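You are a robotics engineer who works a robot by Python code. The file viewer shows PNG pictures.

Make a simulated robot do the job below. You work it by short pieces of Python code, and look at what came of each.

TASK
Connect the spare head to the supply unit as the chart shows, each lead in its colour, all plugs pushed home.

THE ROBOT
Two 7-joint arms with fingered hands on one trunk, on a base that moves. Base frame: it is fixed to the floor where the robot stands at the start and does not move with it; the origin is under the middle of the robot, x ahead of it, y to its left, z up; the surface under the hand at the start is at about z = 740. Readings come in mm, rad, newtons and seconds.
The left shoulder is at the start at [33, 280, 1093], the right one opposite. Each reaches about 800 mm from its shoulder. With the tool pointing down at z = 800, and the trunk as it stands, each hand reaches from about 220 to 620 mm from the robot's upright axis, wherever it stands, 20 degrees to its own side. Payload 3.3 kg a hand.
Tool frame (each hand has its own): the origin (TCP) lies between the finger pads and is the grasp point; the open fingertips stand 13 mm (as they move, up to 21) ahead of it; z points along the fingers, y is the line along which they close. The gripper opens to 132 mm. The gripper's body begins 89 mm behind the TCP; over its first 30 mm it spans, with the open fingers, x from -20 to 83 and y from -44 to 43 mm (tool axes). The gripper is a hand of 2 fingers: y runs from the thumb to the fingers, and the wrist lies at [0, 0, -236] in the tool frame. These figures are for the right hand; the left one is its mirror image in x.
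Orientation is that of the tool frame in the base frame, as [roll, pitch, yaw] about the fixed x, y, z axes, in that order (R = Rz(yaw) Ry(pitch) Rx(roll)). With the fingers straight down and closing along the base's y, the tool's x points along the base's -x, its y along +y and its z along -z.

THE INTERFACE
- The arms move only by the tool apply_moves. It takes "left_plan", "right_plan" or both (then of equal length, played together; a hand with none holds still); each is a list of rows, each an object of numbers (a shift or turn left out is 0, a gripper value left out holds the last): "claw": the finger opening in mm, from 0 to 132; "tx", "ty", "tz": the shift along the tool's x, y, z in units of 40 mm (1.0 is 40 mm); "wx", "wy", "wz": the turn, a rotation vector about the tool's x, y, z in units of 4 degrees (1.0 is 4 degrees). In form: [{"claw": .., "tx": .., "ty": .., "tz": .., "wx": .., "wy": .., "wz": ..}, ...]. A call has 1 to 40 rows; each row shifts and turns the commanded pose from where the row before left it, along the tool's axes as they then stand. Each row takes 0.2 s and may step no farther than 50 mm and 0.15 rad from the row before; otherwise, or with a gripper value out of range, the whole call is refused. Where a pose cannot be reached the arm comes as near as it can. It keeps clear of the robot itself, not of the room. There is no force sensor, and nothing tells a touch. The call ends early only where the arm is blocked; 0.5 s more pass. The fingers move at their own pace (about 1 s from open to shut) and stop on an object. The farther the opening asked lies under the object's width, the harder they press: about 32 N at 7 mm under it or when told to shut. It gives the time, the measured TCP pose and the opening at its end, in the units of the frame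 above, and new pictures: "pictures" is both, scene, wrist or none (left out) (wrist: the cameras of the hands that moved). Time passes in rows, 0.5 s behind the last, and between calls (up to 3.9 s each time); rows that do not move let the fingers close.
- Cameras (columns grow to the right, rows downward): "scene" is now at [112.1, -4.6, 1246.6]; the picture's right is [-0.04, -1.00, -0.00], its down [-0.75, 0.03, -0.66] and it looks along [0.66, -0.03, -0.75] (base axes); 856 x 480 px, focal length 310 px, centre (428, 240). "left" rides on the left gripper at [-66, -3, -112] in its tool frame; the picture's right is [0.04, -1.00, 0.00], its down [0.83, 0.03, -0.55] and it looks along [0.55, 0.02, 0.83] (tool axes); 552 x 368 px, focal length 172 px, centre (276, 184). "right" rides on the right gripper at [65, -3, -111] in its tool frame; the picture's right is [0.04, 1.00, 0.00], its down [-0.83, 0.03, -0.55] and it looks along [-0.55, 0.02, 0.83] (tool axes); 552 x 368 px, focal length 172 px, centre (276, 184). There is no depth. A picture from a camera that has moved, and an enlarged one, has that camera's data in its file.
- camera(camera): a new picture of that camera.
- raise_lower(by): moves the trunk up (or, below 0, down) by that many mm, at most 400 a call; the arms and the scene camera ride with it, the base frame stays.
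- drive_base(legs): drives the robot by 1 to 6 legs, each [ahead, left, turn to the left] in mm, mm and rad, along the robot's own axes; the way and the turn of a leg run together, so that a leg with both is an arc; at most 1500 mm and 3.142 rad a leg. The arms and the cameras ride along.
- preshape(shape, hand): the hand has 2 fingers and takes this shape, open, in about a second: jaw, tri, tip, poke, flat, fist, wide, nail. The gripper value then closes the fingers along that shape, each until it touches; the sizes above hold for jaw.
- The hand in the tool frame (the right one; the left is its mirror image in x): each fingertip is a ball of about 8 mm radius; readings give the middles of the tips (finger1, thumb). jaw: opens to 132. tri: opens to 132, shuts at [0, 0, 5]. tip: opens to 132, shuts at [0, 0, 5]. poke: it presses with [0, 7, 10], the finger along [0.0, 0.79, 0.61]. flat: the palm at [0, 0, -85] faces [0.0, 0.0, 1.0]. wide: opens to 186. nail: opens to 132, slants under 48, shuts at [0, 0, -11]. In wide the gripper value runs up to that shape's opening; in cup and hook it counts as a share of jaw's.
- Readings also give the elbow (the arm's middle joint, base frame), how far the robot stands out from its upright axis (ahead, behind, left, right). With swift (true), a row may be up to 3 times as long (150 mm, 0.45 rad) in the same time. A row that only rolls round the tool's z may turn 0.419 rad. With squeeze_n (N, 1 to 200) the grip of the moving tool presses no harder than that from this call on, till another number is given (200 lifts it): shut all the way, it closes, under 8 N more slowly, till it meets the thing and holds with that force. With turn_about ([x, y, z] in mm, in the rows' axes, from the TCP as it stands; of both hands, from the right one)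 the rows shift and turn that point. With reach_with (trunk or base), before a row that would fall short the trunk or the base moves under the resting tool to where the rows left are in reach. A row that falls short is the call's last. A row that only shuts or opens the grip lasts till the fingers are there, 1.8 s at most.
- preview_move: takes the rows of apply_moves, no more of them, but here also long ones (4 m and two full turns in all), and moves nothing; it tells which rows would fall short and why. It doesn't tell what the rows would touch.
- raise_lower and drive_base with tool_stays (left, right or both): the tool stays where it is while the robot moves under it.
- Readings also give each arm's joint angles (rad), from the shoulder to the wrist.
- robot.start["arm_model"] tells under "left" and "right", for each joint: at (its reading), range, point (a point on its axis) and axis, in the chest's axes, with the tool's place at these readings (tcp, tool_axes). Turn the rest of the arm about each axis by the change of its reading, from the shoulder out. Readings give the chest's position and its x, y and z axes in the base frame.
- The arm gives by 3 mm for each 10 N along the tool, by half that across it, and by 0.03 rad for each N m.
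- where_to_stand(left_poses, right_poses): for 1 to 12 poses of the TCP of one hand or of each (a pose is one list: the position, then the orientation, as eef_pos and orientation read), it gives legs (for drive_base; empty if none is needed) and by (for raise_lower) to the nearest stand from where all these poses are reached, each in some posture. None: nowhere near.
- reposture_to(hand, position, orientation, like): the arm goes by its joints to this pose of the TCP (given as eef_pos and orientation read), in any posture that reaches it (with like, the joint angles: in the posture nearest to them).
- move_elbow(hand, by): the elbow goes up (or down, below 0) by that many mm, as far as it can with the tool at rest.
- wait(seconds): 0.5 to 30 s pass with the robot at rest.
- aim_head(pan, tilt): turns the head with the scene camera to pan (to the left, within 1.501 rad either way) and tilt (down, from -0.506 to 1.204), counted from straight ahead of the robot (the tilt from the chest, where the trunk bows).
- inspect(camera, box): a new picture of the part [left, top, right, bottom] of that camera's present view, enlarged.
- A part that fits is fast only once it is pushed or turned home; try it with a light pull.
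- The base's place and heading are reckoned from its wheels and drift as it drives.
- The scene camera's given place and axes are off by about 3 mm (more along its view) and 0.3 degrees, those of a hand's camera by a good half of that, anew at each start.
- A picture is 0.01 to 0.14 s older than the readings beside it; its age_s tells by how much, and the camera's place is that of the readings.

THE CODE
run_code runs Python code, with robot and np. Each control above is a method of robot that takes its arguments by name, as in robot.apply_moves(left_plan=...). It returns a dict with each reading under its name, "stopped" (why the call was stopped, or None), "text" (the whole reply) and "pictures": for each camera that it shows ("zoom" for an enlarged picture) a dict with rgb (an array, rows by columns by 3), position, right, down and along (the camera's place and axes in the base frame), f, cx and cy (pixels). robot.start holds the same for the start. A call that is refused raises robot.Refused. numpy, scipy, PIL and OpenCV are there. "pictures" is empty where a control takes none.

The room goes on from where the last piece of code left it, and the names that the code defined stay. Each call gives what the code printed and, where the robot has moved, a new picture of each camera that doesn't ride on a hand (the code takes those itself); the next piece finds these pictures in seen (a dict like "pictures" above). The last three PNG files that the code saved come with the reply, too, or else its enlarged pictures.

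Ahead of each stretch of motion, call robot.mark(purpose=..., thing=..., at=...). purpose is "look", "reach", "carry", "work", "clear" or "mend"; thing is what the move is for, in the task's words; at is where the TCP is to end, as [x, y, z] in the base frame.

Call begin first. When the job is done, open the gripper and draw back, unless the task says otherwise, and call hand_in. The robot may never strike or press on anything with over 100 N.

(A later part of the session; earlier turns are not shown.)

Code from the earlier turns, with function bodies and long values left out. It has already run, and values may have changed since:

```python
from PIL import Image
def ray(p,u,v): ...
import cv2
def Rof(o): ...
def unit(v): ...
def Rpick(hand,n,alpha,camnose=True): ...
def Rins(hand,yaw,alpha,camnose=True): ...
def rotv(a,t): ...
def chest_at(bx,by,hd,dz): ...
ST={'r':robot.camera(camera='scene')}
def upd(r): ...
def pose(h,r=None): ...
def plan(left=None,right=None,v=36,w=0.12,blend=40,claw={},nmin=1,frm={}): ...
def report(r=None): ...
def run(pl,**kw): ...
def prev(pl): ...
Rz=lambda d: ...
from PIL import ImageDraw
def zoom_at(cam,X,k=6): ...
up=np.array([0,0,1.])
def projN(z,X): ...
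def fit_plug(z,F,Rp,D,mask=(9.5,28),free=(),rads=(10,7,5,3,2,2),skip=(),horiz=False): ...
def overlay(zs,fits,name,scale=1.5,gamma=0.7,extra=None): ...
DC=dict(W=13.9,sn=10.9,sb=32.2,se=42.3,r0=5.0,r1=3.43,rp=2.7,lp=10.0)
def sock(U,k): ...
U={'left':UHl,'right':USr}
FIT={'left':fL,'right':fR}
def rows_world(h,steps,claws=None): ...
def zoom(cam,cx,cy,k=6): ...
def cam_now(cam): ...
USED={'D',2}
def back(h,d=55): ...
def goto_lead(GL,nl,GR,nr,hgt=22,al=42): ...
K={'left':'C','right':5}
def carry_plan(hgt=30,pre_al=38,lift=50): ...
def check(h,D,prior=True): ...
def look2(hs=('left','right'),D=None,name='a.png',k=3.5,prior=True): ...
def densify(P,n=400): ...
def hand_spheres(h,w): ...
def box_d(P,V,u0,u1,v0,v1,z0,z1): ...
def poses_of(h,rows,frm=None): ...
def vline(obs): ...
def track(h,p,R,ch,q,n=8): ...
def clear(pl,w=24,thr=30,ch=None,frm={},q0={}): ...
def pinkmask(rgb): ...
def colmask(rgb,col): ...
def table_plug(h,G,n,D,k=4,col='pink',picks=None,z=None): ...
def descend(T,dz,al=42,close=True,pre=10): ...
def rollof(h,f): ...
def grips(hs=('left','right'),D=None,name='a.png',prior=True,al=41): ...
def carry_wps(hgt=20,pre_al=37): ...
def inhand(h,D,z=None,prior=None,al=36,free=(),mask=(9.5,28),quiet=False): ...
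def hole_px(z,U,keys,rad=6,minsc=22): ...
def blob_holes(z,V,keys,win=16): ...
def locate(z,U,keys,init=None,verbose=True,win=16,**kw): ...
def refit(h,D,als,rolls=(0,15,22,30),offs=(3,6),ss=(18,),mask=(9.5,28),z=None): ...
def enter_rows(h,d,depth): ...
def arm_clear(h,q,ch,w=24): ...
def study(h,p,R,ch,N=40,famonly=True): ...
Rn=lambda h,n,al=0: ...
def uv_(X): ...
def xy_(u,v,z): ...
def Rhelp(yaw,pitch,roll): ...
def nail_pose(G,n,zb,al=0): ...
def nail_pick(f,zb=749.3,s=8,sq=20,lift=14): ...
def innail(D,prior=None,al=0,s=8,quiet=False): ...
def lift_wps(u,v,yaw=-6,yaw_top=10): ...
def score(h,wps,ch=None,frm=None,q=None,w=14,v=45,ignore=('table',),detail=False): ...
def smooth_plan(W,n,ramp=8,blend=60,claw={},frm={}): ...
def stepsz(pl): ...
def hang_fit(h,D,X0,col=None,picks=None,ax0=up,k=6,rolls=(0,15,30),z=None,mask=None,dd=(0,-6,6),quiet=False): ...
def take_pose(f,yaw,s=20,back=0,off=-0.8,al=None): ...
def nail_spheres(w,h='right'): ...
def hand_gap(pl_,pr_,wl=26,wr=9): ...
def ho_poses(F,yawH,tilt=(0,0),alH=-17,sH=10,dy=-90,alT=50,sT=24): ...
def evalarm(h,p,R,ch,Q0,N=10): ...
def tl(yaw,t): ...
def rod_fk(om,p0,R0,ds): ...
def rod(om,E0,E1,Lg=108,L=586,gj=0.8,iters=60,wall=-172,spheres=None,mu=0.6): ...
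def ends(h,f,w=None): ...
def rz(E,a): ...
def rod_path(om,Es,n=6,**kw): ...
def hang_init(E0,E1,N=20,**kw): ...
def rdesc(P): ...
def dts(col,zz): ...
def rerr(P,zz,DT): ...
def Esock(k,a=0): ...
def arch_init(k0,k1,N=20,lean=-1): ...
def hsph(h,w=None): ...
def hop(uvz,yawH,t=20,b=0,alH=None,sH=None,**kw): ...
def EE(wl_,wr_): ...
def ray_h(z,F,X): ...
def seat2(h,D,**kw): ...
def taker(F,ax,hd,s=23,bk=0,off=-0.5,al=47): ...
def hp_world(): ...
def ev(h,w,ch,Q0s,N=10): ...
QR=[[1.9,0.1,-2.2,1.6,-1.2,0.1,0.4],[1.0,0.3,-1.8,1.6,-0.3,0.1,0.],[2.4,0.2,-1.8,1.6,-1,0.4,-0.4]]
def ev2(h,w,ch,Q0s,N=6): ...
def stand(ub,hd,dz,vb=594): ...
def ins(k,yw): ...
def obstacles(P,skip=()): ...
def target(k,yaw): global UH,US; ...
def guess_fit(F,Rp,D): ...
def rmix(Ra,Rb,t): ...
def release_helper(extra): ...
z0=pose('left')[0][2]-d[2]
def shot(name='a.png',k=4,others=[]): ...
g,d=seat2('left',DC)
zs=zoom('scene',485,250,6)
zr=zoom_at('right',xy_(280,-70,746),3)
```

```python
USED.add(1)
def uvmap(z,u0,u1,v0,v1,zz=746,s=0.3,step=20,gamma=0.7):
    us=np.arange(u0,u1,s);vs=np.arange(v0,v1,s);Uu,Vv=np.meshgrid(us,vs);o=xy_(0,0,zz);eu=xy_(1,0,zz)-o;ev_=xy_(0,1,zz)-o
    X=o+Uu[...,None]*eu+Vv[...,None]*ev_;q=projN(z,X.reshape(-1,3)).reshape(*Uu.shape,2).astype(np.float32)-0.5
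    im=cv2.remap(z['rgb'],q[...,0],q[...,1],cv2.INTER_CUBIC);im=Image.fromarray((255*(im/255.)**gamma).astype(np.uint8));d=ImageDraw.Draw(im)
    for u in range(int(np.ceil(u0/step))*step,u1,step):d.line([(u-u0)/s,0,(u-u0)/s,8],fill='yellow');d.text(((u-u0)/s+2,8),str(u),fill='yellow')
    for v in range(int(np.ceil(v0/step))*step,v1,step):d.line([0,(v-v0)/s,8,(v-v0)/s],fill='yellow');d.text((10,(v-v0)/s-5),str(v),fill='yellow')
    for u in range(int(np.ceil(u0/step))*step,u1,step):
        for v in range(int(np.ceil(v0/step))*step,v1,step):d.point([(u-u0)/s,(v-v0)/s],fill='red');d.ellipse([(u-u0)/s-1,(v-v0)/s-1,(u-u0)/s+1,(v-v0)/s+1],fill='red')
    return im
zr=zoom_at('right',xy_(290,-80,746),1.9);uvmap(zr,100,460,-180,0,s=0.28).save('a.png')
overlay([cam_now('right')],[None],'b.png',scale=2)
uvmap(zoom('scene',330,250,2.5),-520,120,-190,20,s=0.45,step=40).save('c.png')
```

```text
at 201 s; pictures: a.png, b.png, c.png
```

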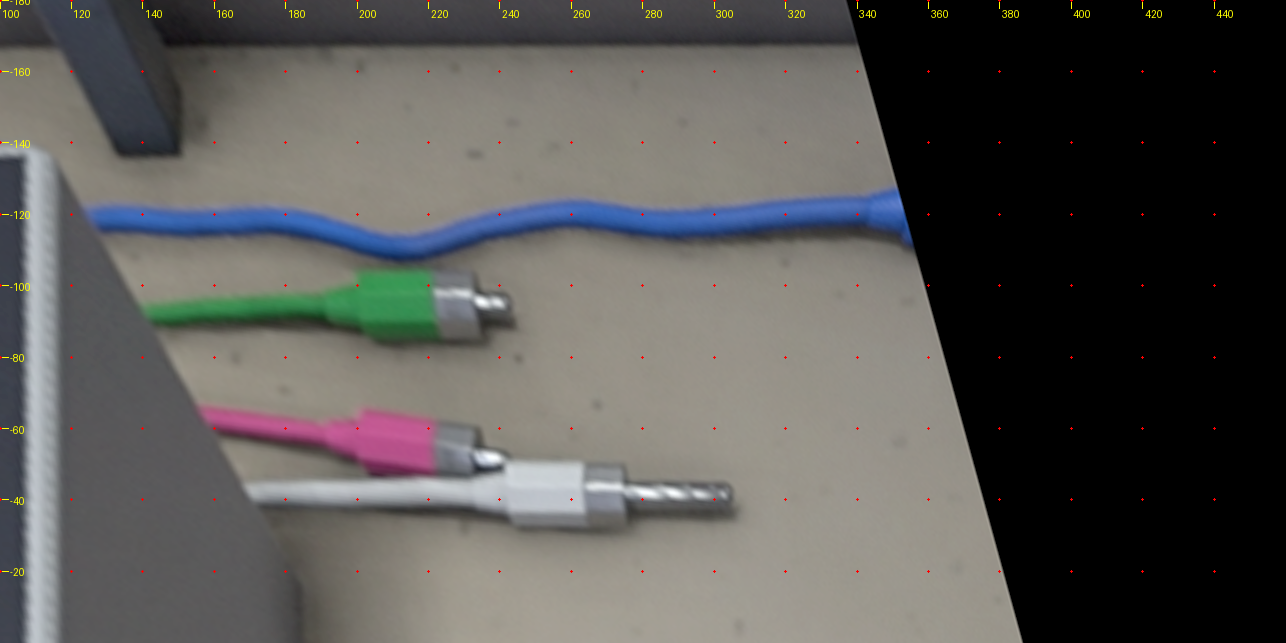

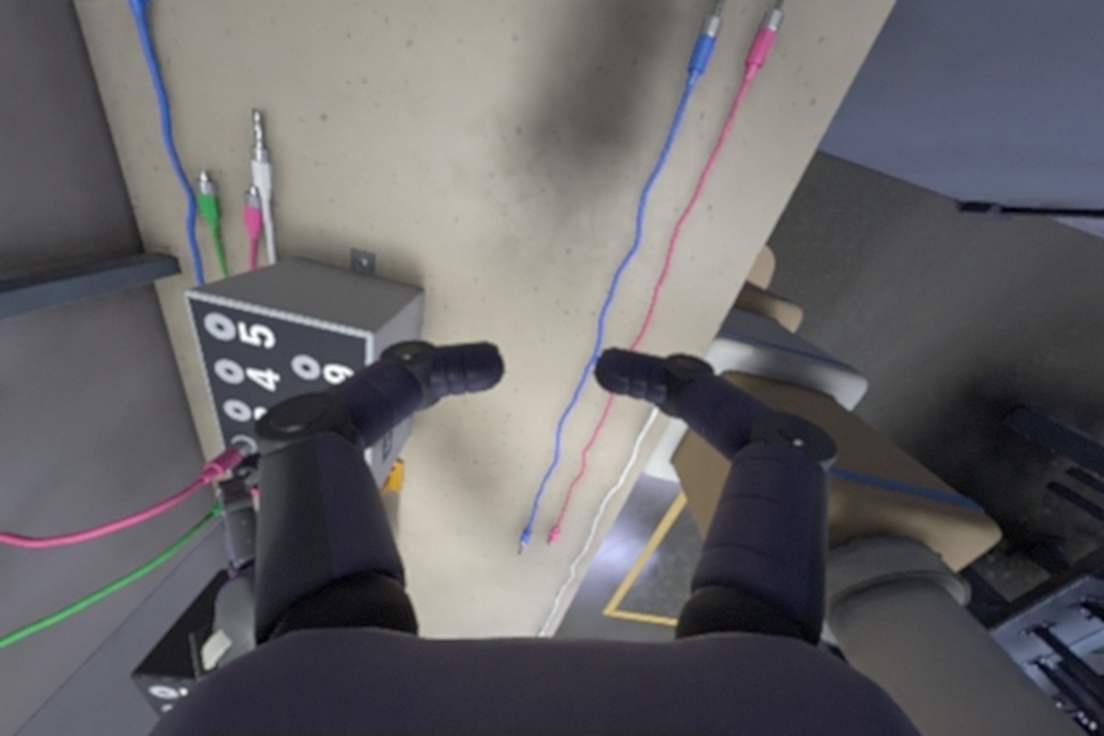

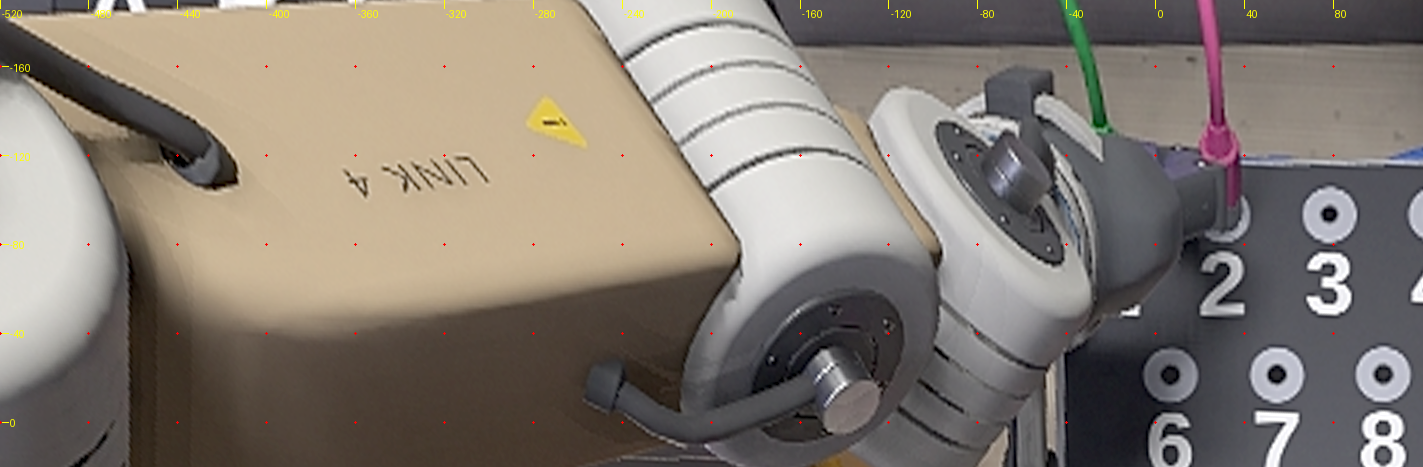

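```python
nr=unit(xy_(1,0,0)-xy_(0,0,0));nf=unit(xy_(0,1,0)-xy_(0,0,0))
def nuv(a): return nr*np.cos(np.radians(a))+nf*np.sin(np.radians(a))
for hd in (22,26):
  for dz in (50,110,160):
    ch=chest_at(119.4-dz*0.04,-99.6,hd,dz)
    print(hd,dz,[ev('right',nail_pose(xy_(u,v,0),nuv(a),749.3),ch,QR) for u,v,a in ((268,-41.5,0),(290,15,35),(224,-54,8),(225,-94,0),(235,-65,20))])
wr1=(np.array([570,-390,1010.]),Rpick('right',nuv(-5),0));wl1=(np.array([455,70,1010.]),Rins('left',-30,47))
pl=plan(left=[back('left',60),(np.array([560,-40,1000.]),Rins('left',-20,46)),wl1],right=[wr1],v=38,w=0.12,blend=60);pl={'left_plan':[{'claw':19}]+pl['left_plan'],'right_plan':[{}]+pl['right_plan']}
r=prev(pl);q=clear(pl,w=19,thr=60)
qq=q['right']
for hd in (0,8,16,22,26):
    qq,err,mg,J=track('right',*wr1,chest_at(108,-99.6,hd,285),qq);print(hd,qq.round(2),round(err,1),round(mg,2),uv_(J[3]).round())
```

```text
22 50 ['0.34/38ta', '0.37/38ta', '0.26/13su', '--', '0.14/17su']
22 110 ['0.19/38ta', '0.46/38ta', '--', '--', '--']
22 160 ['--', '0.48/38ta', '--', '--', '--']
26 50 ['0.37/38ta', '0.36/38ta', '0.37/13su', '--', '0.37/17su']
26 110 ['0.40/38ta', '0.49/38ta', '0.19/13su', '--', '0.08/17su']
26 160 ['0.10/38ta', '0.48/38ta', '--', '--', '--']
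{'left_plan': 12, 'right_plan': 12} every row is in reach
left fingertips at the last pose, as now bent (base frame): [[450.0, 59.0, 1006.0], [461.0, 79.0, 1006.0]]
right fingertips at the last pose, as now bent (base frame): [[547.0, -389.0, 1021.0], [593.0, -390.0, 1021.0]]
left margin 0.04 {'supply': (13.1, 0, 0), 'head': (29.4, 4, 5), 'plug1': (-0.2, 0, 8), 'plug2': (1.7, 0, 10)} end q [1.15, 0.87, -2.49, 2.47, 1.04, -1.06, -0.82] elb [ 371.  370. 1273.]
right margin 0.24 {} end q [1.75, 0.25, -2.32, 1.22, -0.94, 0.39, -0.62] elb [ 397. -460. 1409.]
0 [ 1.84  0.43 -2.31  1.4  -0.95  0.29 -0.56] 0.0 0.25 [ 424.  261. 1416.]
8 [ 1.9   0.68 -2.33  1.63 -0.97  0.17 -0.49] 0.0 0.24 [ 444.  234. 1421.]
16 [ 1.96  0.94 -2.36  1.81 -1.02  0.06 -0.45] 0.0 0.21 [ 460.  214. 1419.]
22 [ 2.02  1.15 -2.39  1.93 -1.08 -0.01 -0.45] 0.0 0.18 [ 470.  203. 1410.]
26 [ 2.07  1.3  -2.4   2.   -1.15 -0.06 -0.46] 0.0 0.16 [ 477.  201. 1399.]
at 201 s; pictures: scene
```

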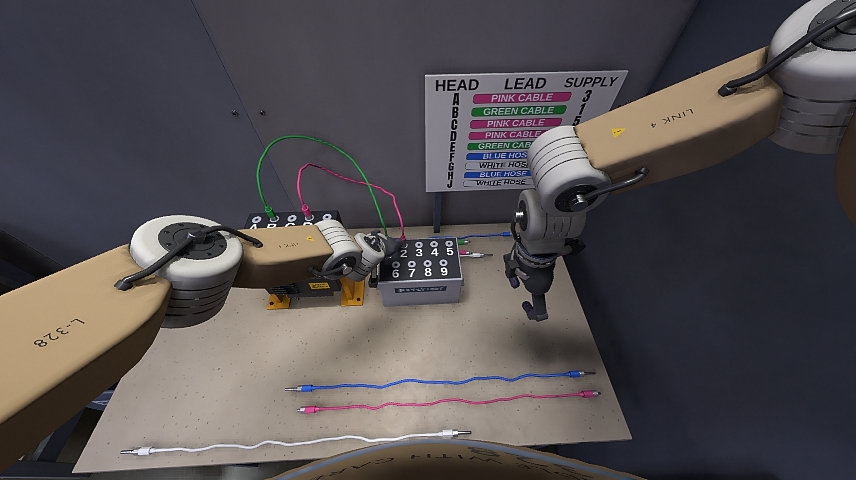

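```python
wr1=(np.array([580,-390,960.]),Rpick('right',nuv(-3),0));wl1=(np.array([530,20,1045.]),Rins('left',-28,45))
pl=plan(left=[back('left',60),(np.array([590,-50,1010.]),Rins('left',-20,45)),wl1],right=[wr1],v=38,w=0.12,blend=60);pl={'left_plan':[{'claw':19}]+pl['left_plan'],'right_plan':[{}]+pl['right_plan']}
r=prev(pl);q=clear(pl,w=19,thr=60)
if 'short' not in r['text']:
    robot.mark(purpose='clear',thing='green plug in supply socket 1',at=wl1[0].tolist())
    r=run(pl)
    robot.mark(purpose='reach',thing='white hose plug that lies against the pink lead',at=xy_(268,-41,760).tolist())
    r=upd(robot.drive_base(legs=[[0,0,0.55]],tool_stays='right'));report(r);print(r['text'][:300])
```

```text
{'left_plan': 10, 'right_plan': 10} every row is in reach
left fingertips at the last pose, as now bent (base frame): [[525.0, 9.0, 1042.0], [536.0, 30.0, 1042.0]]
right fingertips at the last pose, as now bent (base frame): [[557.0, -388.0, 971.0], [603.0, -391.0, 971.0]]
left margin 0.20 {'supply': (13.1, 0, 0), 'head': (30.4, 4, 4), 'plug1': (-0.2, 0, 8), 'plug2': (1.7, 0, 10)} end q [1.53, 0.68, -2.12, 2.32, -0.54, -1.08, 0.73] elb [ 432.  316. 1351.]
right margin 0.21 {} end q [1.6, 0.18, -2.35, 1.02, -0.89, 0.4, -0.64] elb [ 403. -442. 1366.]
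left [529.0, 21.1, 1044.3] [3.135, -0.793, -0.485] w 20.1 q [1.52, 0.7, -2.15, 2.33, -0.43, -1.09, 0.63] elb [423.8, 322.1, 1351.3]
right [580.5, -390.7, 960.2] [-3.139, -0.001, -1.629] w 30.6 q [1.56, 0.21, -2.22, 0.99, -1.0, 0.32, -0.73] elb [396.4, -446.9, 1358.6]
t 205.4 base [119.4, -99.6, -0.103] chest [127.2, -98.5, 1378.8] stopped None
["left joints allow a turn about the tool's z of: [3.84, -2.443]", "right joints allow a turn about the tool's z of: [4.363, -2.443]"]
left [406.1, 215.0, 1044.4] [3.137, -0.796, 0.067] w 20.1 q [1.52, 0.7, -2.15, 2.32, -0.43, -1.09, 0.63] elb [156.8, 417.4, 1350.6]
right [579.8, -389.7, 958.3] [-3.137, 0.005, -1.624] w 30.6 q [1.65, 1.25, -2.19, 1.87, -1.03, -0.13, -0.49] elb [482.8, -535.5, 1371.6]
t 210.4 base [122.1, -95.6, 0.45] chest [127.3, -98.7, 1377.9] stopped None
time_s: 210.4
left_eef_pos: [406.1, 215.0, 1044.4]
left_orientation: [3.137, -0.796, 0.067]
left_grip_width: 20.1
left_shape: jaw
left_fingertips: [[-0.2, 16.9, 4.7], [-0.8, -18.3, 3.8]]
left_joint angles: [1.517, 0.705, -2.147, 2.321, -0.431, -1.086, 0.632]
left_elbow: [156.8, 417.4, 1350.6]
right_
at 210 s; pictures: scene
```

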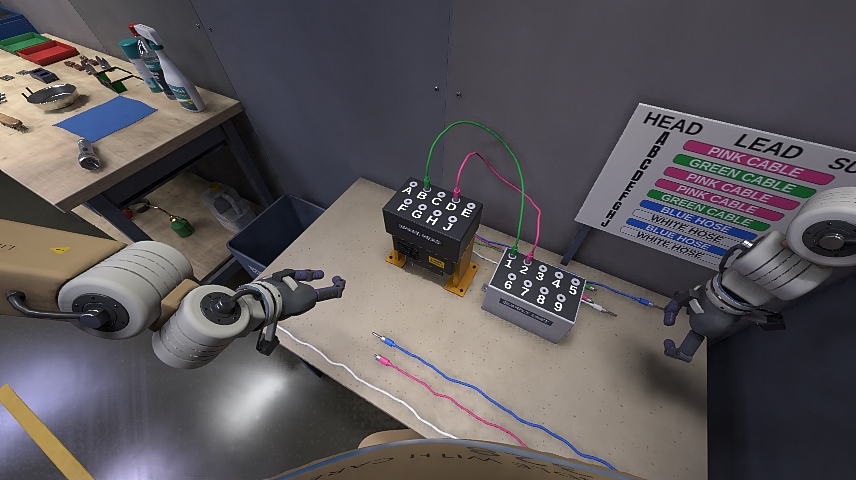

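```python
qq=np.array(ST['r']['right_joint angles'])
for dz in (230,170,110,50):
    qq,err,mg,J=track('right',*pose('right'),chest_at(122-dz*0.04,-95.6,25.8,dz),qq);print(dz,qq.round(2),round(err,1),round(mg,2),uv_(J[3]).round())
r=upd(robot.raise_lower(by=-235,tool_stays='right'));report(r)
wh=nail_pose(xy_(268,-38,0),nuv(0),800)
pl=plan(right=[(wh[0]+[-25,-8,70],wh[1]),wh],v=34,w=0.1,blend=60,claw={'right':26});r=prev(pl);clear(pl,thr=60)
```

```text
230 [ 1.87  1.35 -2.13  1.97 -1.25 -0.08 -0.48] 0.0 0.22 [ 481.  202. 1329.]
170 [ 2.07  1.38 -2.07  2.05 -1.47  0.04 -0.42] 0.0 0.0 [ 489.  208. 1284.]
110 [ 2.69  1.29 -2.57  2.1  -1.47  0.23 -0.38] 5.5 0.0 [ 488.  216. 1275.]
50 [ 2.91  1.19 -2.57  2.09 -1.47  0.41 -0.39] 84.4 0.0 [ 484.  228. 1253.]
left [406.4, 214.7, 876.1] [3.137, -0.796, 0.067] w 20.1 q [1.53, 0.7, -2.14, 2.33, -0.45, -1.1, 0.64] elb [163.3, 418.1, 1182.4]
right [579.1, -389.7, 959.4] [-3.137, 0.005, -1.624] w 30.6 q [2.5, 1.29, -2.42, 2.09, -1.49, 0.21, -0.36] elb [455.0, -554.4, 1273.2]
t 213.5 base [122.1, -95.6, 0.45] chest [129.7, -95.2, 1209.5] stopped None
{'right_plan': 9} every row is in reach
right fingertips at the last pose, as now bent (base frame): [[707.0, -355.0, 800.0], [752.0, -360.0, 800.0]]
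right margin 0.00 {'table': (35.0, 8, 0), 'chart': (45.0, 8, 21)} end q [1.2, 0.75, -1.17, 0.63, -1.41, -0.26, -1.21] elb [ 539. -407. 1132.]
at 214 s; pictures: scene
```

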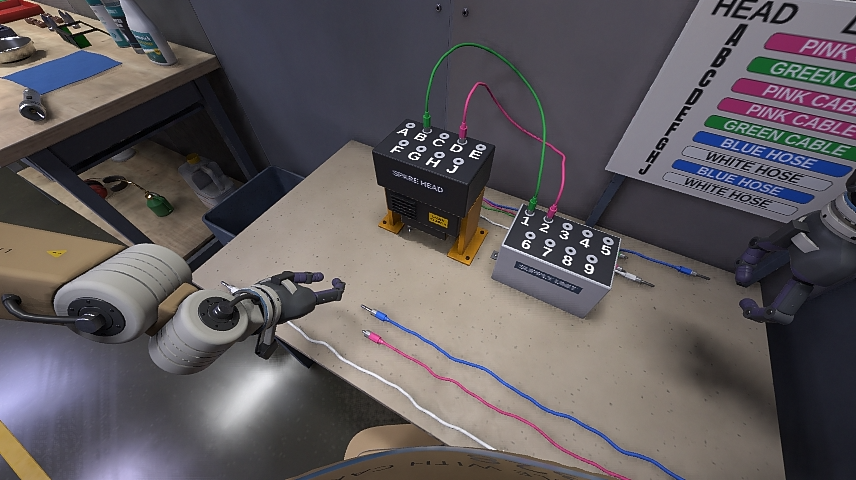

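```python
wh=nail_pose(xy_(268,-38,0),nuv(0),858)
pl=plan(right=[wh],v=34,w=0.1,blend=60,claw={'right':26});r=prev(pl);clear(pl,thr=60)
if 'short' not in r['text']:
    r=run(pl);r=upd(robot.raise_lower(by=-65));report(r)
    DH=dict(DC,lp=28,rp=3.1)
    z=zoom_at('right',xy_(255,-50,746),3.2);uvmap(z,170,330,-130,0,s=0.16,step=10).save('a.png');overlay([z],[None],'b.png',scale=1.7)
```

```text
{'right_plan': 8} every row is in reach
right fingertips at the last pose, as now bent (base frame): [[707.0, -355.0, 858.0], [752.0, -360.0, 858.0]]
right margin 0.00 {'chart': (49.8, 7, 18)} end q [1.44, 0.84, -1.54, 0.89, -1.45, -0.03, -0.98] elb [ 543. -428. 1179.]
left [407.1, 215.4, 876.9] [3.137, -0.796, 0.067] w 20.1 q [1.52, 0.71, -2.14, 2.33, -0.42, -1.1, 0.61] elb [157.7, 419.8, 1177.8]
right [730.5, -358.6, 847.2] [-3.14, -0.004, -1.673] w 24.1 q [1.71, 0.83, -2.15, 1.09, -1.16, 0.29, -0.73] elb [545.4, -429.6, 1222.5]
t 216.3 base [122.1, -95.6, 0.45] chest [129.7, -95.1, 1211.6] stopped None
["right joints allow a turn about the tool's z of: [3.84, -2.443]"]
left [404.6, 215.6, 811.6] [3.136, -0.794, 0.064] w 20.1 q [0.97, 0.82, -1.39, 2.35, -0.86, -1.13, 0.5] elb [105.8, 417.4, 1019.0]
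right [728.5, -358.5, 783.8] [-3.14, -0.004, -1.673] w 24.1 q [1.55, 0.88, -1.72, 1.02, -1.38, 0.07, -0.87] elb [543.4, -436.4, 1128.6]
t 217.7 base [122.1, -95.6, 0.45] chest [134.0, -94.4, 1144.6] stopped None
at 218 s; pictures: scene, a.png, b.png
```

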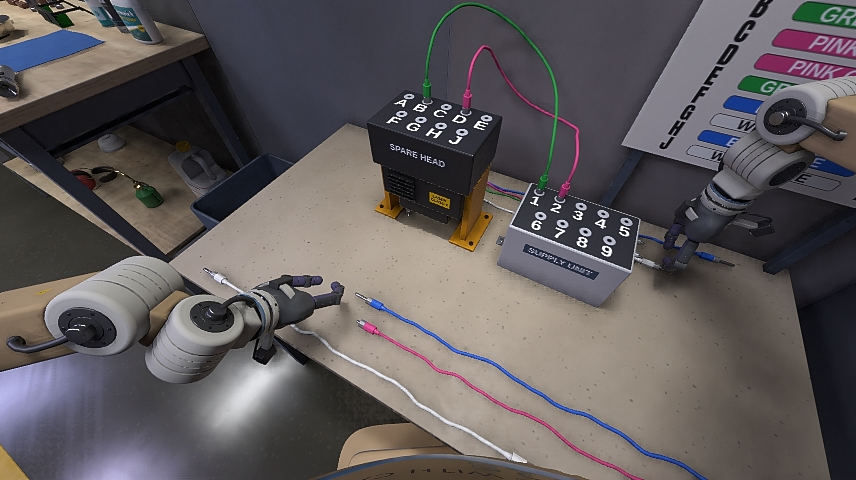

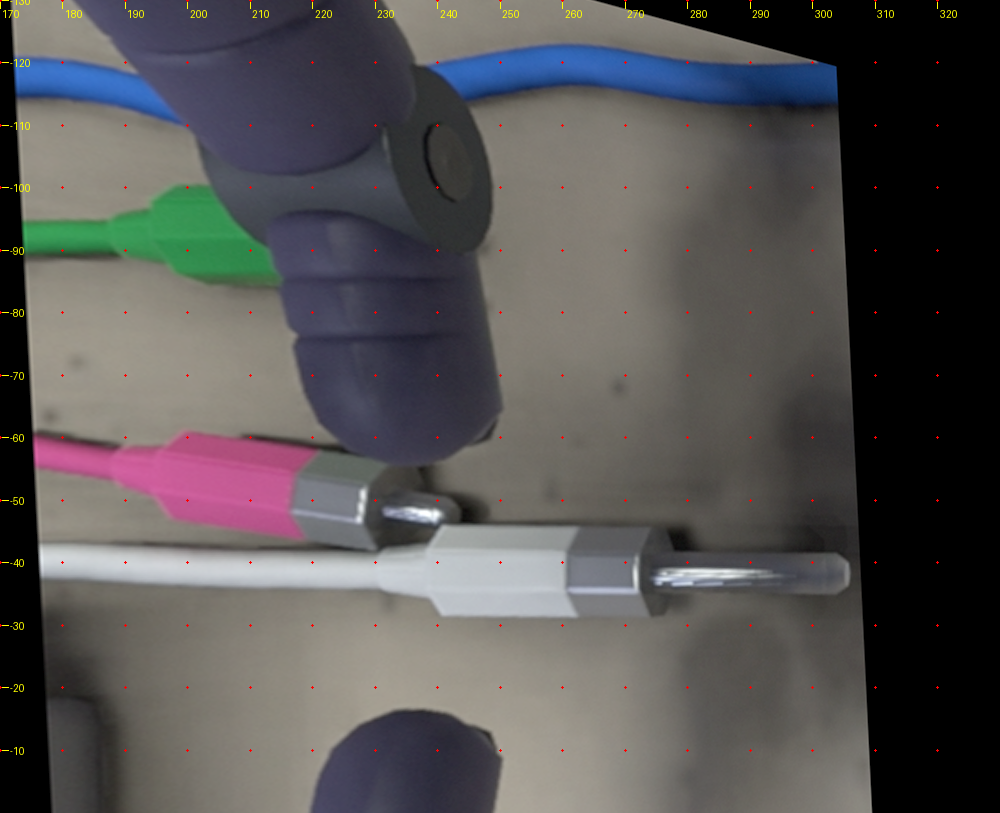

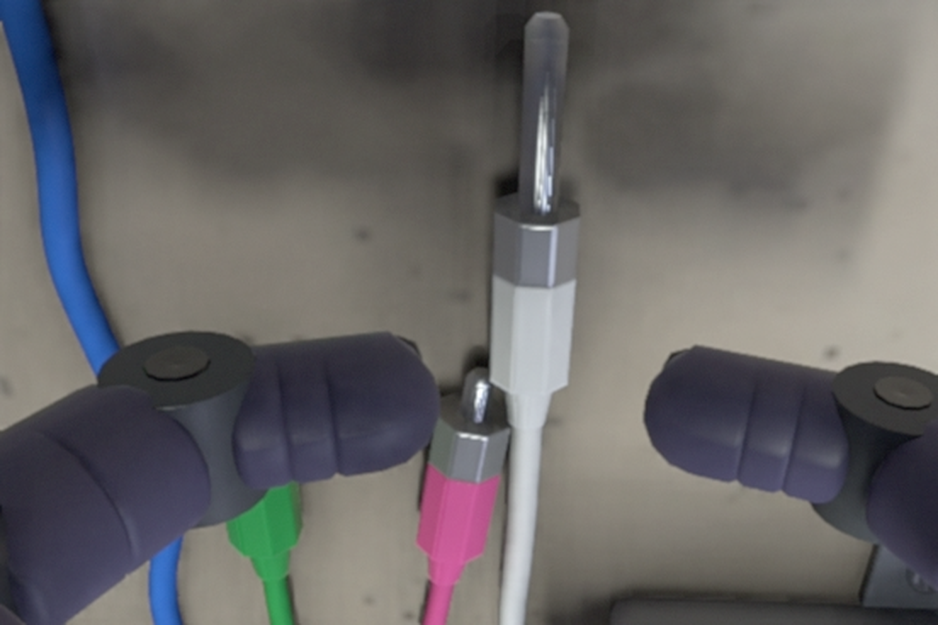

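```python
DH=dict(DC,lp=30,rp=3.2,r1=3.8)
z=zoom_at('right',xy_(268,-39,746),3.6)
f=table_plug('right',xy_(257,-38.5,0),nuv(0),DH,col='white',z=z)
for i in range(2):
    f2=fit_plug(z,f['F'],f['R'],f['D'] if i==0 else f2['D'],mask=None,free=('lp','rp','sn','sb','se','r0','r1'),horiz=True,rads=(6,4,3,2,2));print({k:round(float(v),2) for k,v in f2['D'].items()},f2['F'],f2['inl'])
zp=zoom_at('right',xy_(215,-52,746),5);fp=table_plug('right',xy_(212,-52,0),nuv(10),DC,col='pink',z=zp)
overlay([z,zp],[f2,fp],'a.png',scale=1.6);print(uv_(f['F']),uv_(fp['F']))
```

```text
right G [ 730.82 -348.43  748.55] n [-0.12 -0.99  0.  ] roll 2.7 inl 0.82 G-ball [  2.32  10.09 -29.95]
{'W': 13.9, 'sn': 11.25, 'sb': 32.64, 'se': 42.68, 'r0': 5.14, 'r1': 3.27, 'rp': 3.1, 'lp': 30.46} [ 728.72 -366.36  747.05] 0.812807881773399
{'W': 13.9, 'sn': 11.25, 'sb': 32.62, 'se': 42.68, 'r0': 5.15, 'r1': 3.26, 'rp': 3.11, 'lp': 30.44} [ 728.71 -366.39  747.12] 0.8078817733990148
right G [ 747.92 -309.55  749.09] n [-0.26 -0.97  0.  ] roll 0.7 inl 0.81 G-ball [ 19.42  48.97 -29.41]
[276.51 -38.52 748.98] [235.8  -48.67 749.35]
at 218 s; pictures: a.png
```

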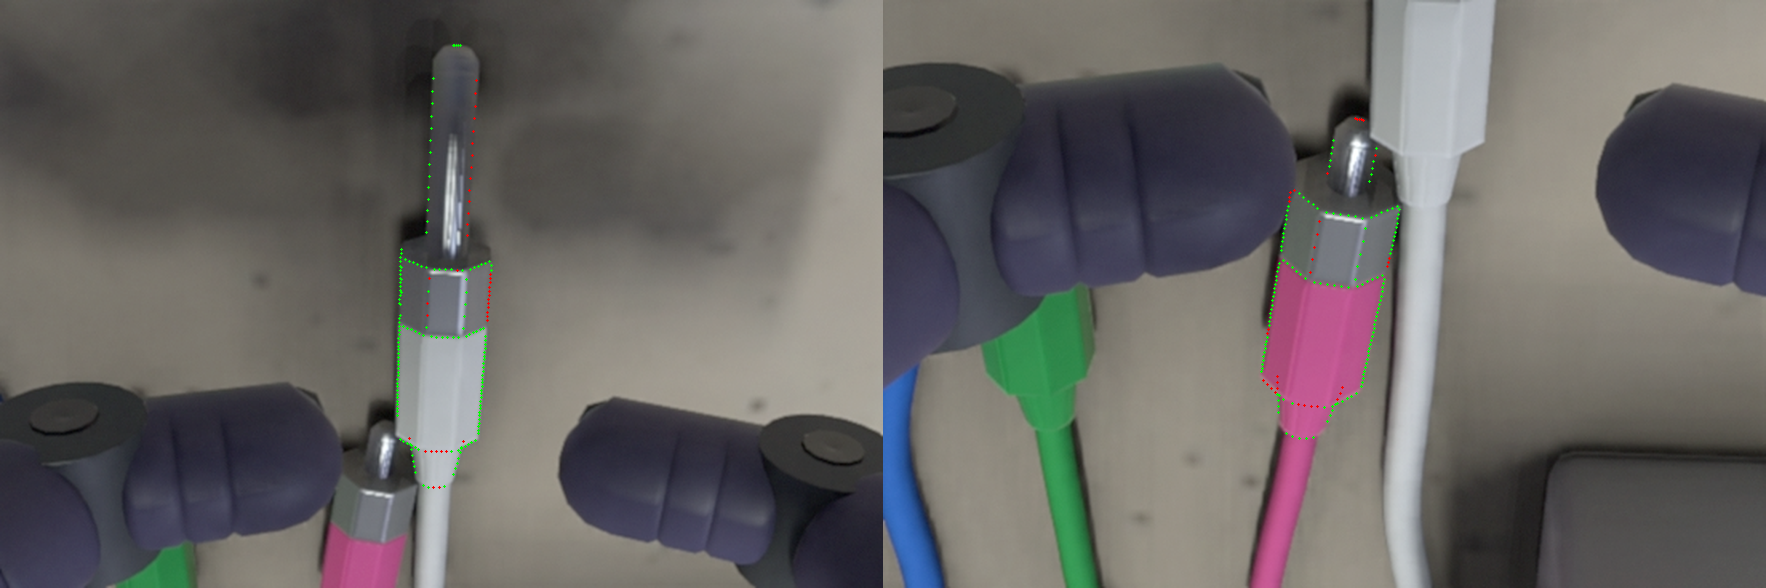

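```python
DH=dict(DC,lp=30.4,rp=3.1,r0=5.1,r1=3.3)
def on_table(f,zz=747.3):
    o=f['z']['position'];G=f['F']+f['ax']*8;d=(G-o)*((zz-G[2])/(G[2]-o[2]));f=dict(f);f['F']=f['F']+d;return f
fw=on_table(f)
robot.mark(purpose='mend',thing='move the white hose plug away from the fallen pink lead',at=xy_(297,20,739).tolist())
r=nail_pick(fw,lift=5);HP=innail(DH);overlay([HP['z']],[HP],'a.png',scale=1.5)
```

```text
left [405.7, 217.0, 811.1] [3.136, -0.795, 0.065] w 20.1 q [0.98, 0.82, -1.39, 2.35, -0.87, -1.13, 0.5] elb [107.8, 419.6, 1019.7]
right [730.8, -357.9, 740.8] [-3.14, 0.004, -1.695] w 9.4 q [1.51, 0.84, -1.88, 0.97, -1.21, 0.16, -0.83] elb [545.6, -427.5, 1113.2]
t 220.9 base [122.1, -95.6, 0.45] chest [133.8, -94.1, 1145.8] stopped None
["right joints allow a turn about the tool's z of: [4.014, -2.443]"]
helper F_t [  8.73   0.14 -13.14] alpha -2.3 side 0.0 s 8.8 off -1.8 roll 1 inl 0.77 [[0.5, 12.1, -11.8], [0.8, -12.3, -12.6]]
at 221 s; pictures: scene, a.png
```

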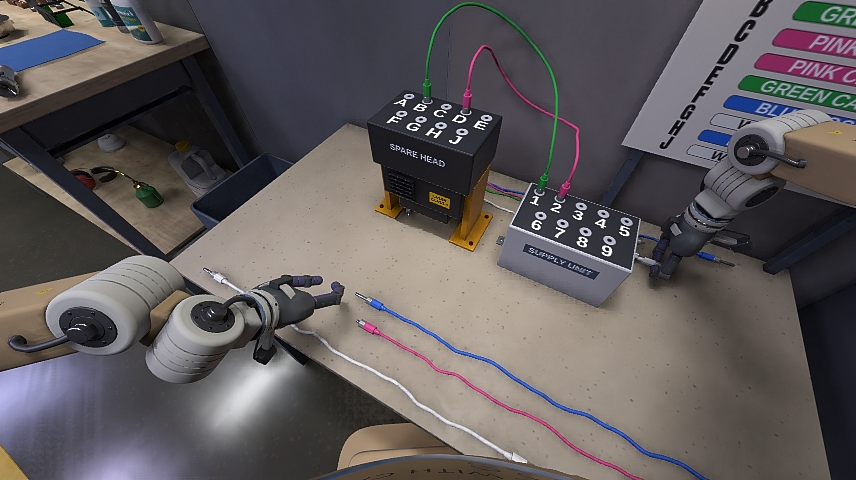

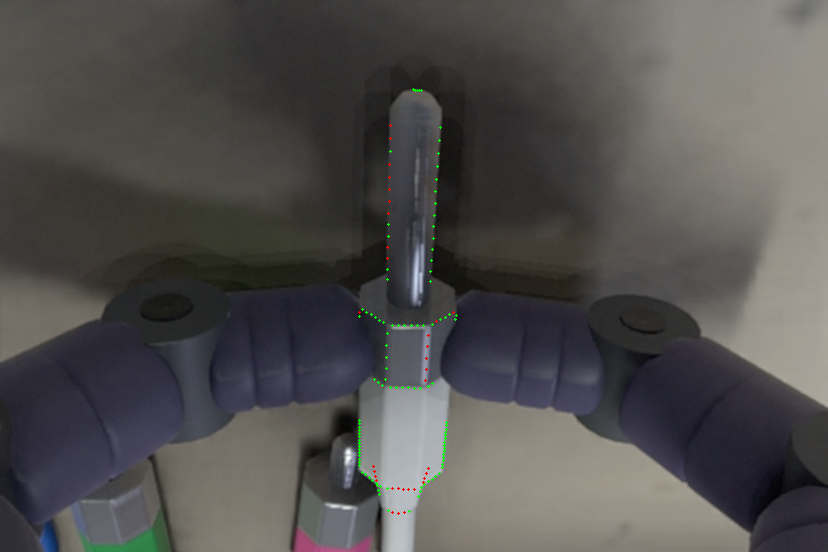

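```python
w1=nail_pose(xy_(280,-12,0),nuv(17),756);w2=nail_pose(xy_(297,20,0),nuv(33),753);w3=nail_pose(xy_(298,22,0),nuv(34),750)
plA=plan(right=[w1,w2,w3],v=22,w=0.11,blend=20)
Gp=on_table(fp);Gp=Gp['F']+Gp['ax']*8
w4=nail_pose(xy_(296,19,0),nuv(33),772);w5=nail_pose(Gp+nr*12,fp['n'],785);w6=nail_pose(Gp+nr*3,fp['n'],778)
plB=plan(right=[w4,w5,w6],v=24,w=0.11,blend=24,frm={'right':w3})
pl={'right_plan':plA['right_plan']+[{'claw':26}]+plB['right_plan']};r=prev(pl);clear(pl,thr=40)
if 'short' not in r['text']:
    r=run(pl);zp=zoom_at('right',Gp,3.2);uvmap(zp,170,330,-130,40,s=0.2,step=10).save('a.png')
    fp=table_plug('right',Gp+fp['ax']*11,fp['n'],DC,col='pink',k=4.5);overlay([fp['z']],[fp],'b.png',scale=1.5);print(uv_(fp['F']))
```

```text
{'right_plan': 15} every row is in reach
right fingertips at the last pose, as now bent (base frame): [[733.0, -319.0, 780.0], [757.0, -325.0, 781.0]]
right margin 0.16 {'table': (-15.0, 6, 0), 'supply': (17.4, 14, 15), 'chart': (37.8, 14, 18)} end q [1.55, 0.69, -1.87, 0.8, -1.28, 0.2, -0.72] elb [ 558. -384. 1122.]
left [405.7, 217.2, 810.9] [3.136, -0.795, 0.065] w 20.1 q [0.98, 0.82, -1.39, 2.35, -0.87, -1.13, 0.51] elb [107.8, 419.6, 1019.7]
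right [744.5, -320.5, 767.4] [3.137, 0.004, -1.832] w 25.5 q [1.61, 0.71, -2.0, 0.9, -1.22, 0.27, -0.63] elb [559.8, -391.3, 1132.8]
t 225.1 base [122.1, -95.6, 0.45] chest [133.9, -93.8, 1145.8] stopped None
["right joints allow a turn about the tool's z of: [3.84, -2.618]"]
right G [ 749.83 -306.71  746.68] n [-0.25 -0.97  0.  ] roll 0.6 inl 0.88 G-ball [  5.35  13.76 -15.42]
[232.78 -50.32 746.87]
at 225 s; pictures: scene, a.png, b.png
```

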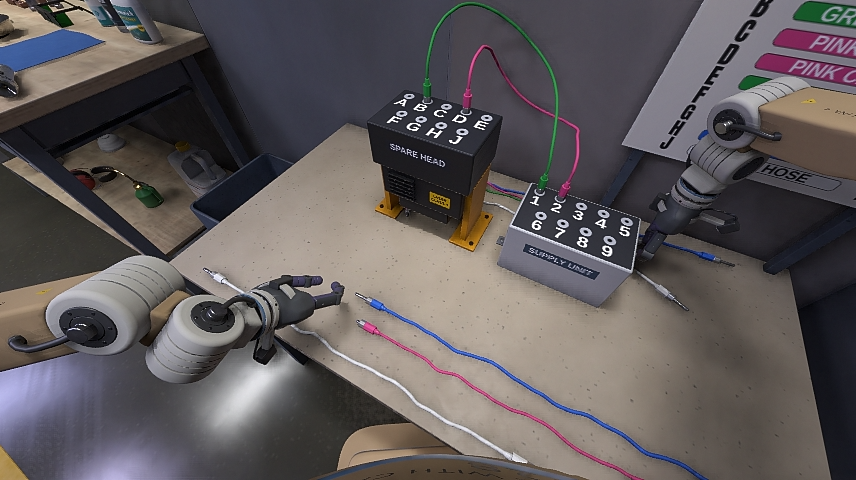

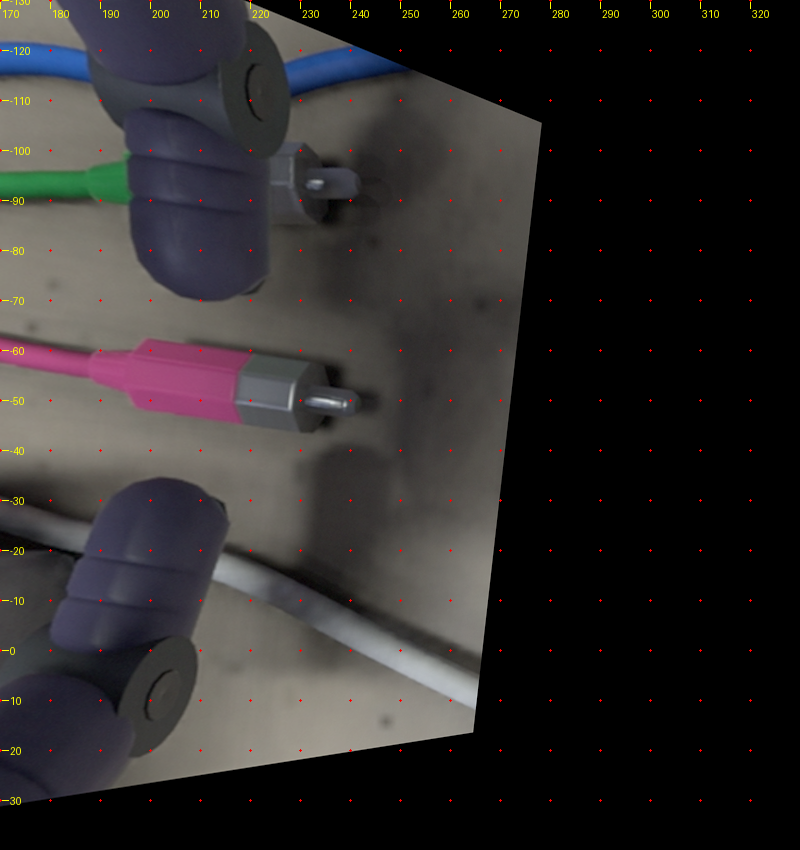

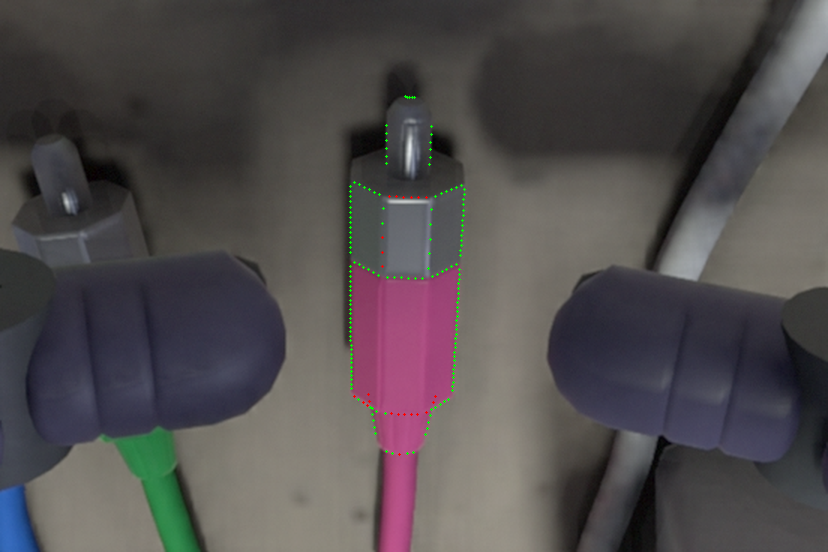

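```python
def ray_tool(z,h,w,u,v):
    o,a=ray(z,u,v);return w[1].T@(o-w[0]),w[1].T@a
wz=(np.array([730.8,-357.9,740.8]),Rof([-3.14,0.004,-1.695]))
for u,v in ((165,305),(643,320)):
    o,a=ray_tool(HP['z'],'right',wz,u/1.5,v/1.5)
    print([np.round(o+a*(xd-o[0])/a[0],1) for xd in (8,10,12)])
p,R=pose('right');zs=zoom_at('scene',p+up*30,6);zl=zoom_at('left',p+up*30,6)
tips=[p+R@np.array(t) for t in ST['r']['right_fingertips']];print(ST['r']['right_fingertips'])
overlay([zs],[None],'a.png',scale=1.5,extra=[tips]);overlay([zoom('right',276,200,2.2)],[None],'b.png',scale=2,extra=[tips])
```

```text
[array([  8. , -34.3, -16.3]), array([ 10. , -33.2, -19.5]), array([ 12. , -32.1, -22.7])]
[array([  8. ,  34.2, -15.7]), array([ 10. ,  33. , -18.9]), array([ 12. ,  31.8, -22.2])]
[[-0.9, 21.3, -11.0], [-0.8, -21.8, -12.4]]
at 225 s; pictures: a.png, b.png
```

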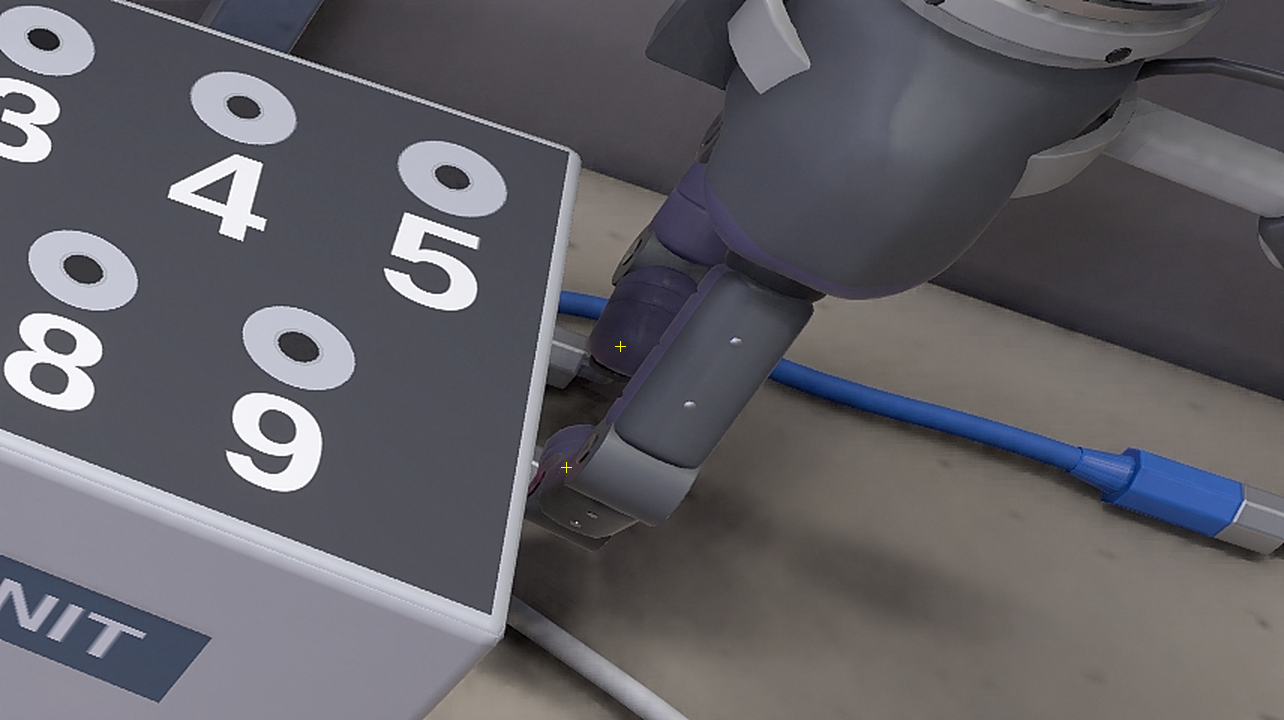

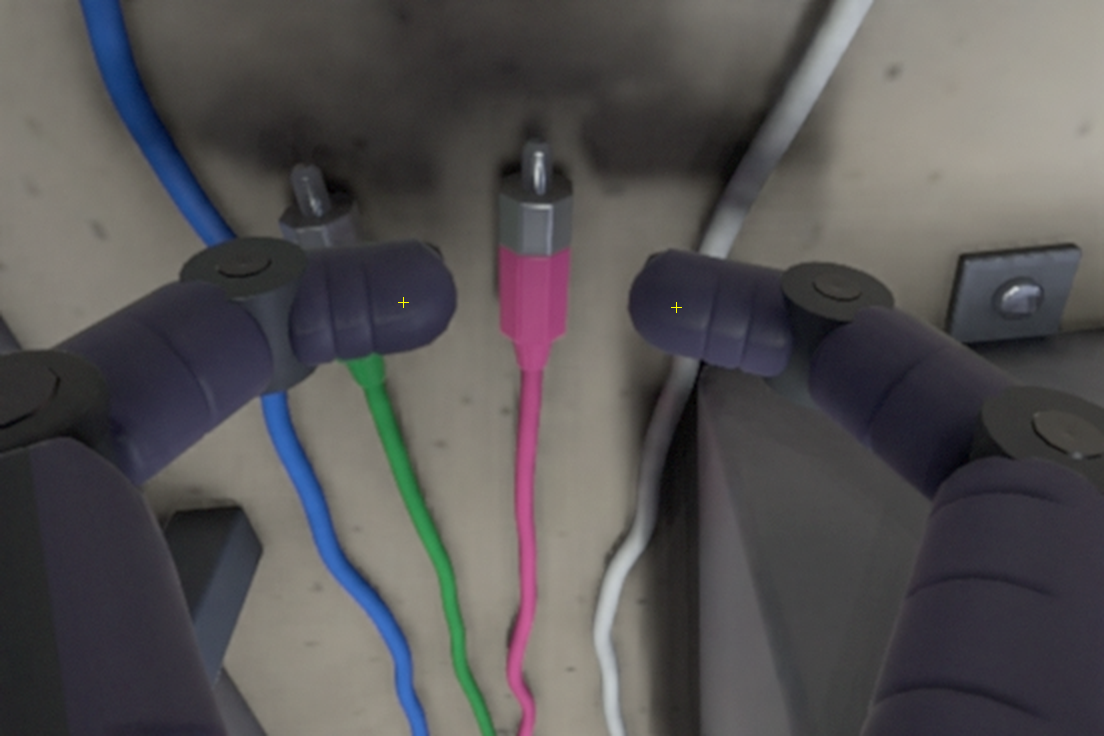

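```python
fq=dict(fp);fq['n']=Rz(0)@fp['n'] if False else rotv(up,np.radians(-14))@fp['n'];print(np.degrees(np.arctan2(fq['n']@nf,fq['n']@nr)))
G=fp['F']+fp['ax']*6.2
robot.mark(purpose='reach',thing='right plug of the fallen pink lead',at=nail_pose(G,fq['n'],749.3)[0].tolist())
pl=plan(right=[nail_pose(G,fq['n'],762),nail_pose(G,fq['n'],749.3)],v=9,w=0.07,blend=4,claw={'right':21});clear(pl,thr=30)
r=run({'right_plan':pl['right_plan']+[{}]});print(nail_pose(G,fq['n'],749.3)[0])
overlay([zoom('right',276,196,3)],[None],'a.png',scale=1.7)
```

```text
22.486793418889448
right margin 0.25 {'table': (-15.7, 6, 0), 'supply': (6.7, 4, 13)} end q [1.5, 0.64, -1.96, 0.73, -1.18, 0.27, -0.46] elb [ 558. -370. 1107.]
left [405.5, 217.2, 811.0] [3.136, -0.795, 0.065] w 20.1 q [0.98, 0.82, -1.39, 2.35, -0.87, -1.13, 0.5] elb [107.8, 419.6, 1019.7]
right [748.0, -320.8, 739.9] [-3.137, -0.004, -2.07] w 20.2 q [1.52, 0.66, -1.95, 0.78, -1.19, 0.24, -0.44] elb [560.6, -378.9, 1110.7]
t 227.0 base [122.1, -95.6, 0.45] chest [133.5, -93.9, 1145.8] stopped None
["right joints allow a turn about the tool's z of: [4.014, -2.967]"]
[ 746.32 -318.95  738.3 ]
at 227 s; pictures: scene, a.png
```

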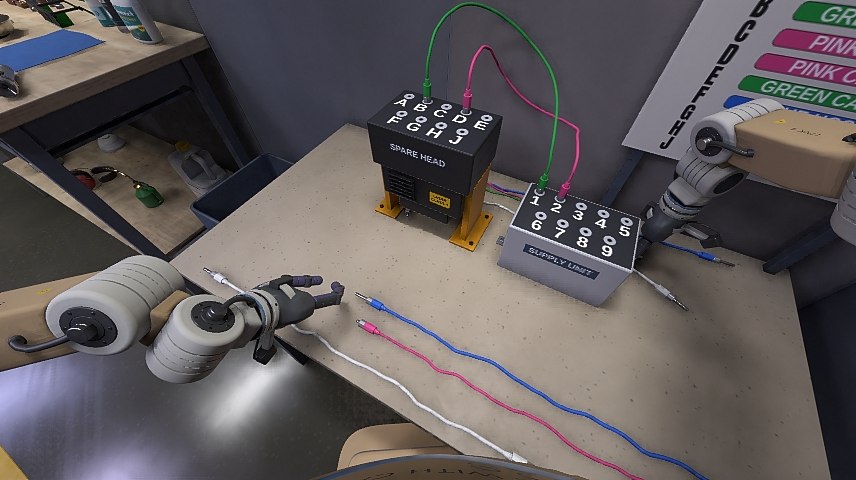

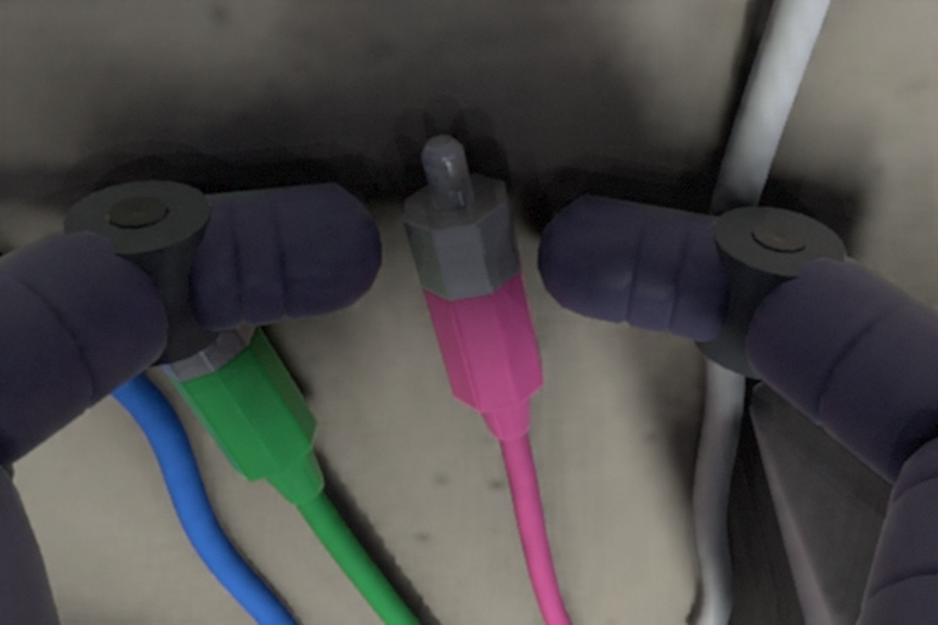

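```python
z=zoom('right',276,196,4);f=fit_plug(z,fp['F'],fp['R'],DC,mask=None,horiz=True);p,R=pose('right');print(f['F'],f['inl'],ST['r']['right_fingertips'])
for t in ST['r']['right_fingertips']:
    d=p+R@np.array(t)-f['F'];print('s %.1f lat %.1f dz %.1f'%(d@f['ax'],d@np.cross(up,f['ax']),d[2]))
```

```text
[ 745.79 -326.89  748.12] 0.6931216931216931 [[-0.7, 18.1, -11.4], [0.9, -18.6, -12.2]]
s 11.6 lat 16.8 dz 3.1
s 1.1 lat -18.4 dz 4.1
at 227 s; pictures: 621_zoom.png
```

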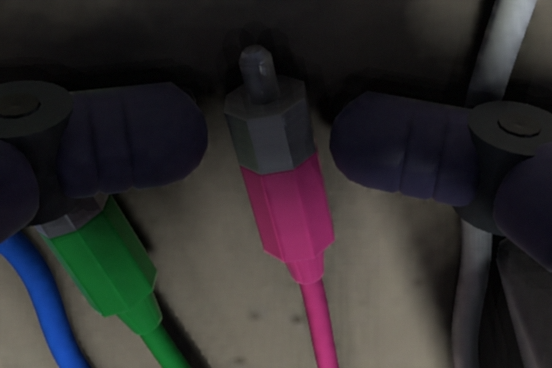

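```python
rows=rows_world('right',[f['ax']*1.3-up*1.6])+[{'claw':0},{},{},{}]+rows_world('right',[up*5+nr*1,up*8+nr*4+nf*2])
r=run({'right_plan':rows},squeeze_n=20)
p,R=pose('right');HP=innail(DC);HP2=innail(DC,prior=dict(Ft=R.T@(f['F']+up*13+nr*5+nf*2-p),Rt=R.T@f['R'],al=0));HP=max((HP,HP2),key=lambda f:f['inl'])
overlay([HP['z']],[HP],'a.png',scale=1.5)
```

```text
left [405.6, 217.1, 811.0] [3.136, -0.795, 0.065] w 20.1 q [0.98, 0.82, -1.39, 2.35, -0.87, -1.13, 0.51] elb [107.8, 419.6, 1019.7]
right [745.3, -324.3, 751.4] [-3.137, -0.003, -2.067] w 10.3 q [1.54, 0.7, -1.94, 0.85, -1.22, 0.22, -0.43] elb [557.5, -386.7, 1117.4]
t 229.8 base [122.1, -95.6, 0.45] chest [133.8, -94.0, 1145.8] stopped None
["right joints allow a turn about the tool's z of: [3.665, -2.967]"]
helper F_t [  8.25  -2.08 -11.13] alpha 2.0 side 0.0 s 8.2 off -0.4 roll 15 inl 0.33 [[0.2, 11.1, -11.6], [-0.1, -13.0, -12.0]]
helper F_t [  8.63  -1.29 -11.41] alpha -0.4 side -10.8 s 8.7 off -0.3 roll -1 inl 0.45 [[0.2, 11.1, -11.6], [-0.1, -13.0, -12.0]]
at 230 s; pictures: scene, a.png
```

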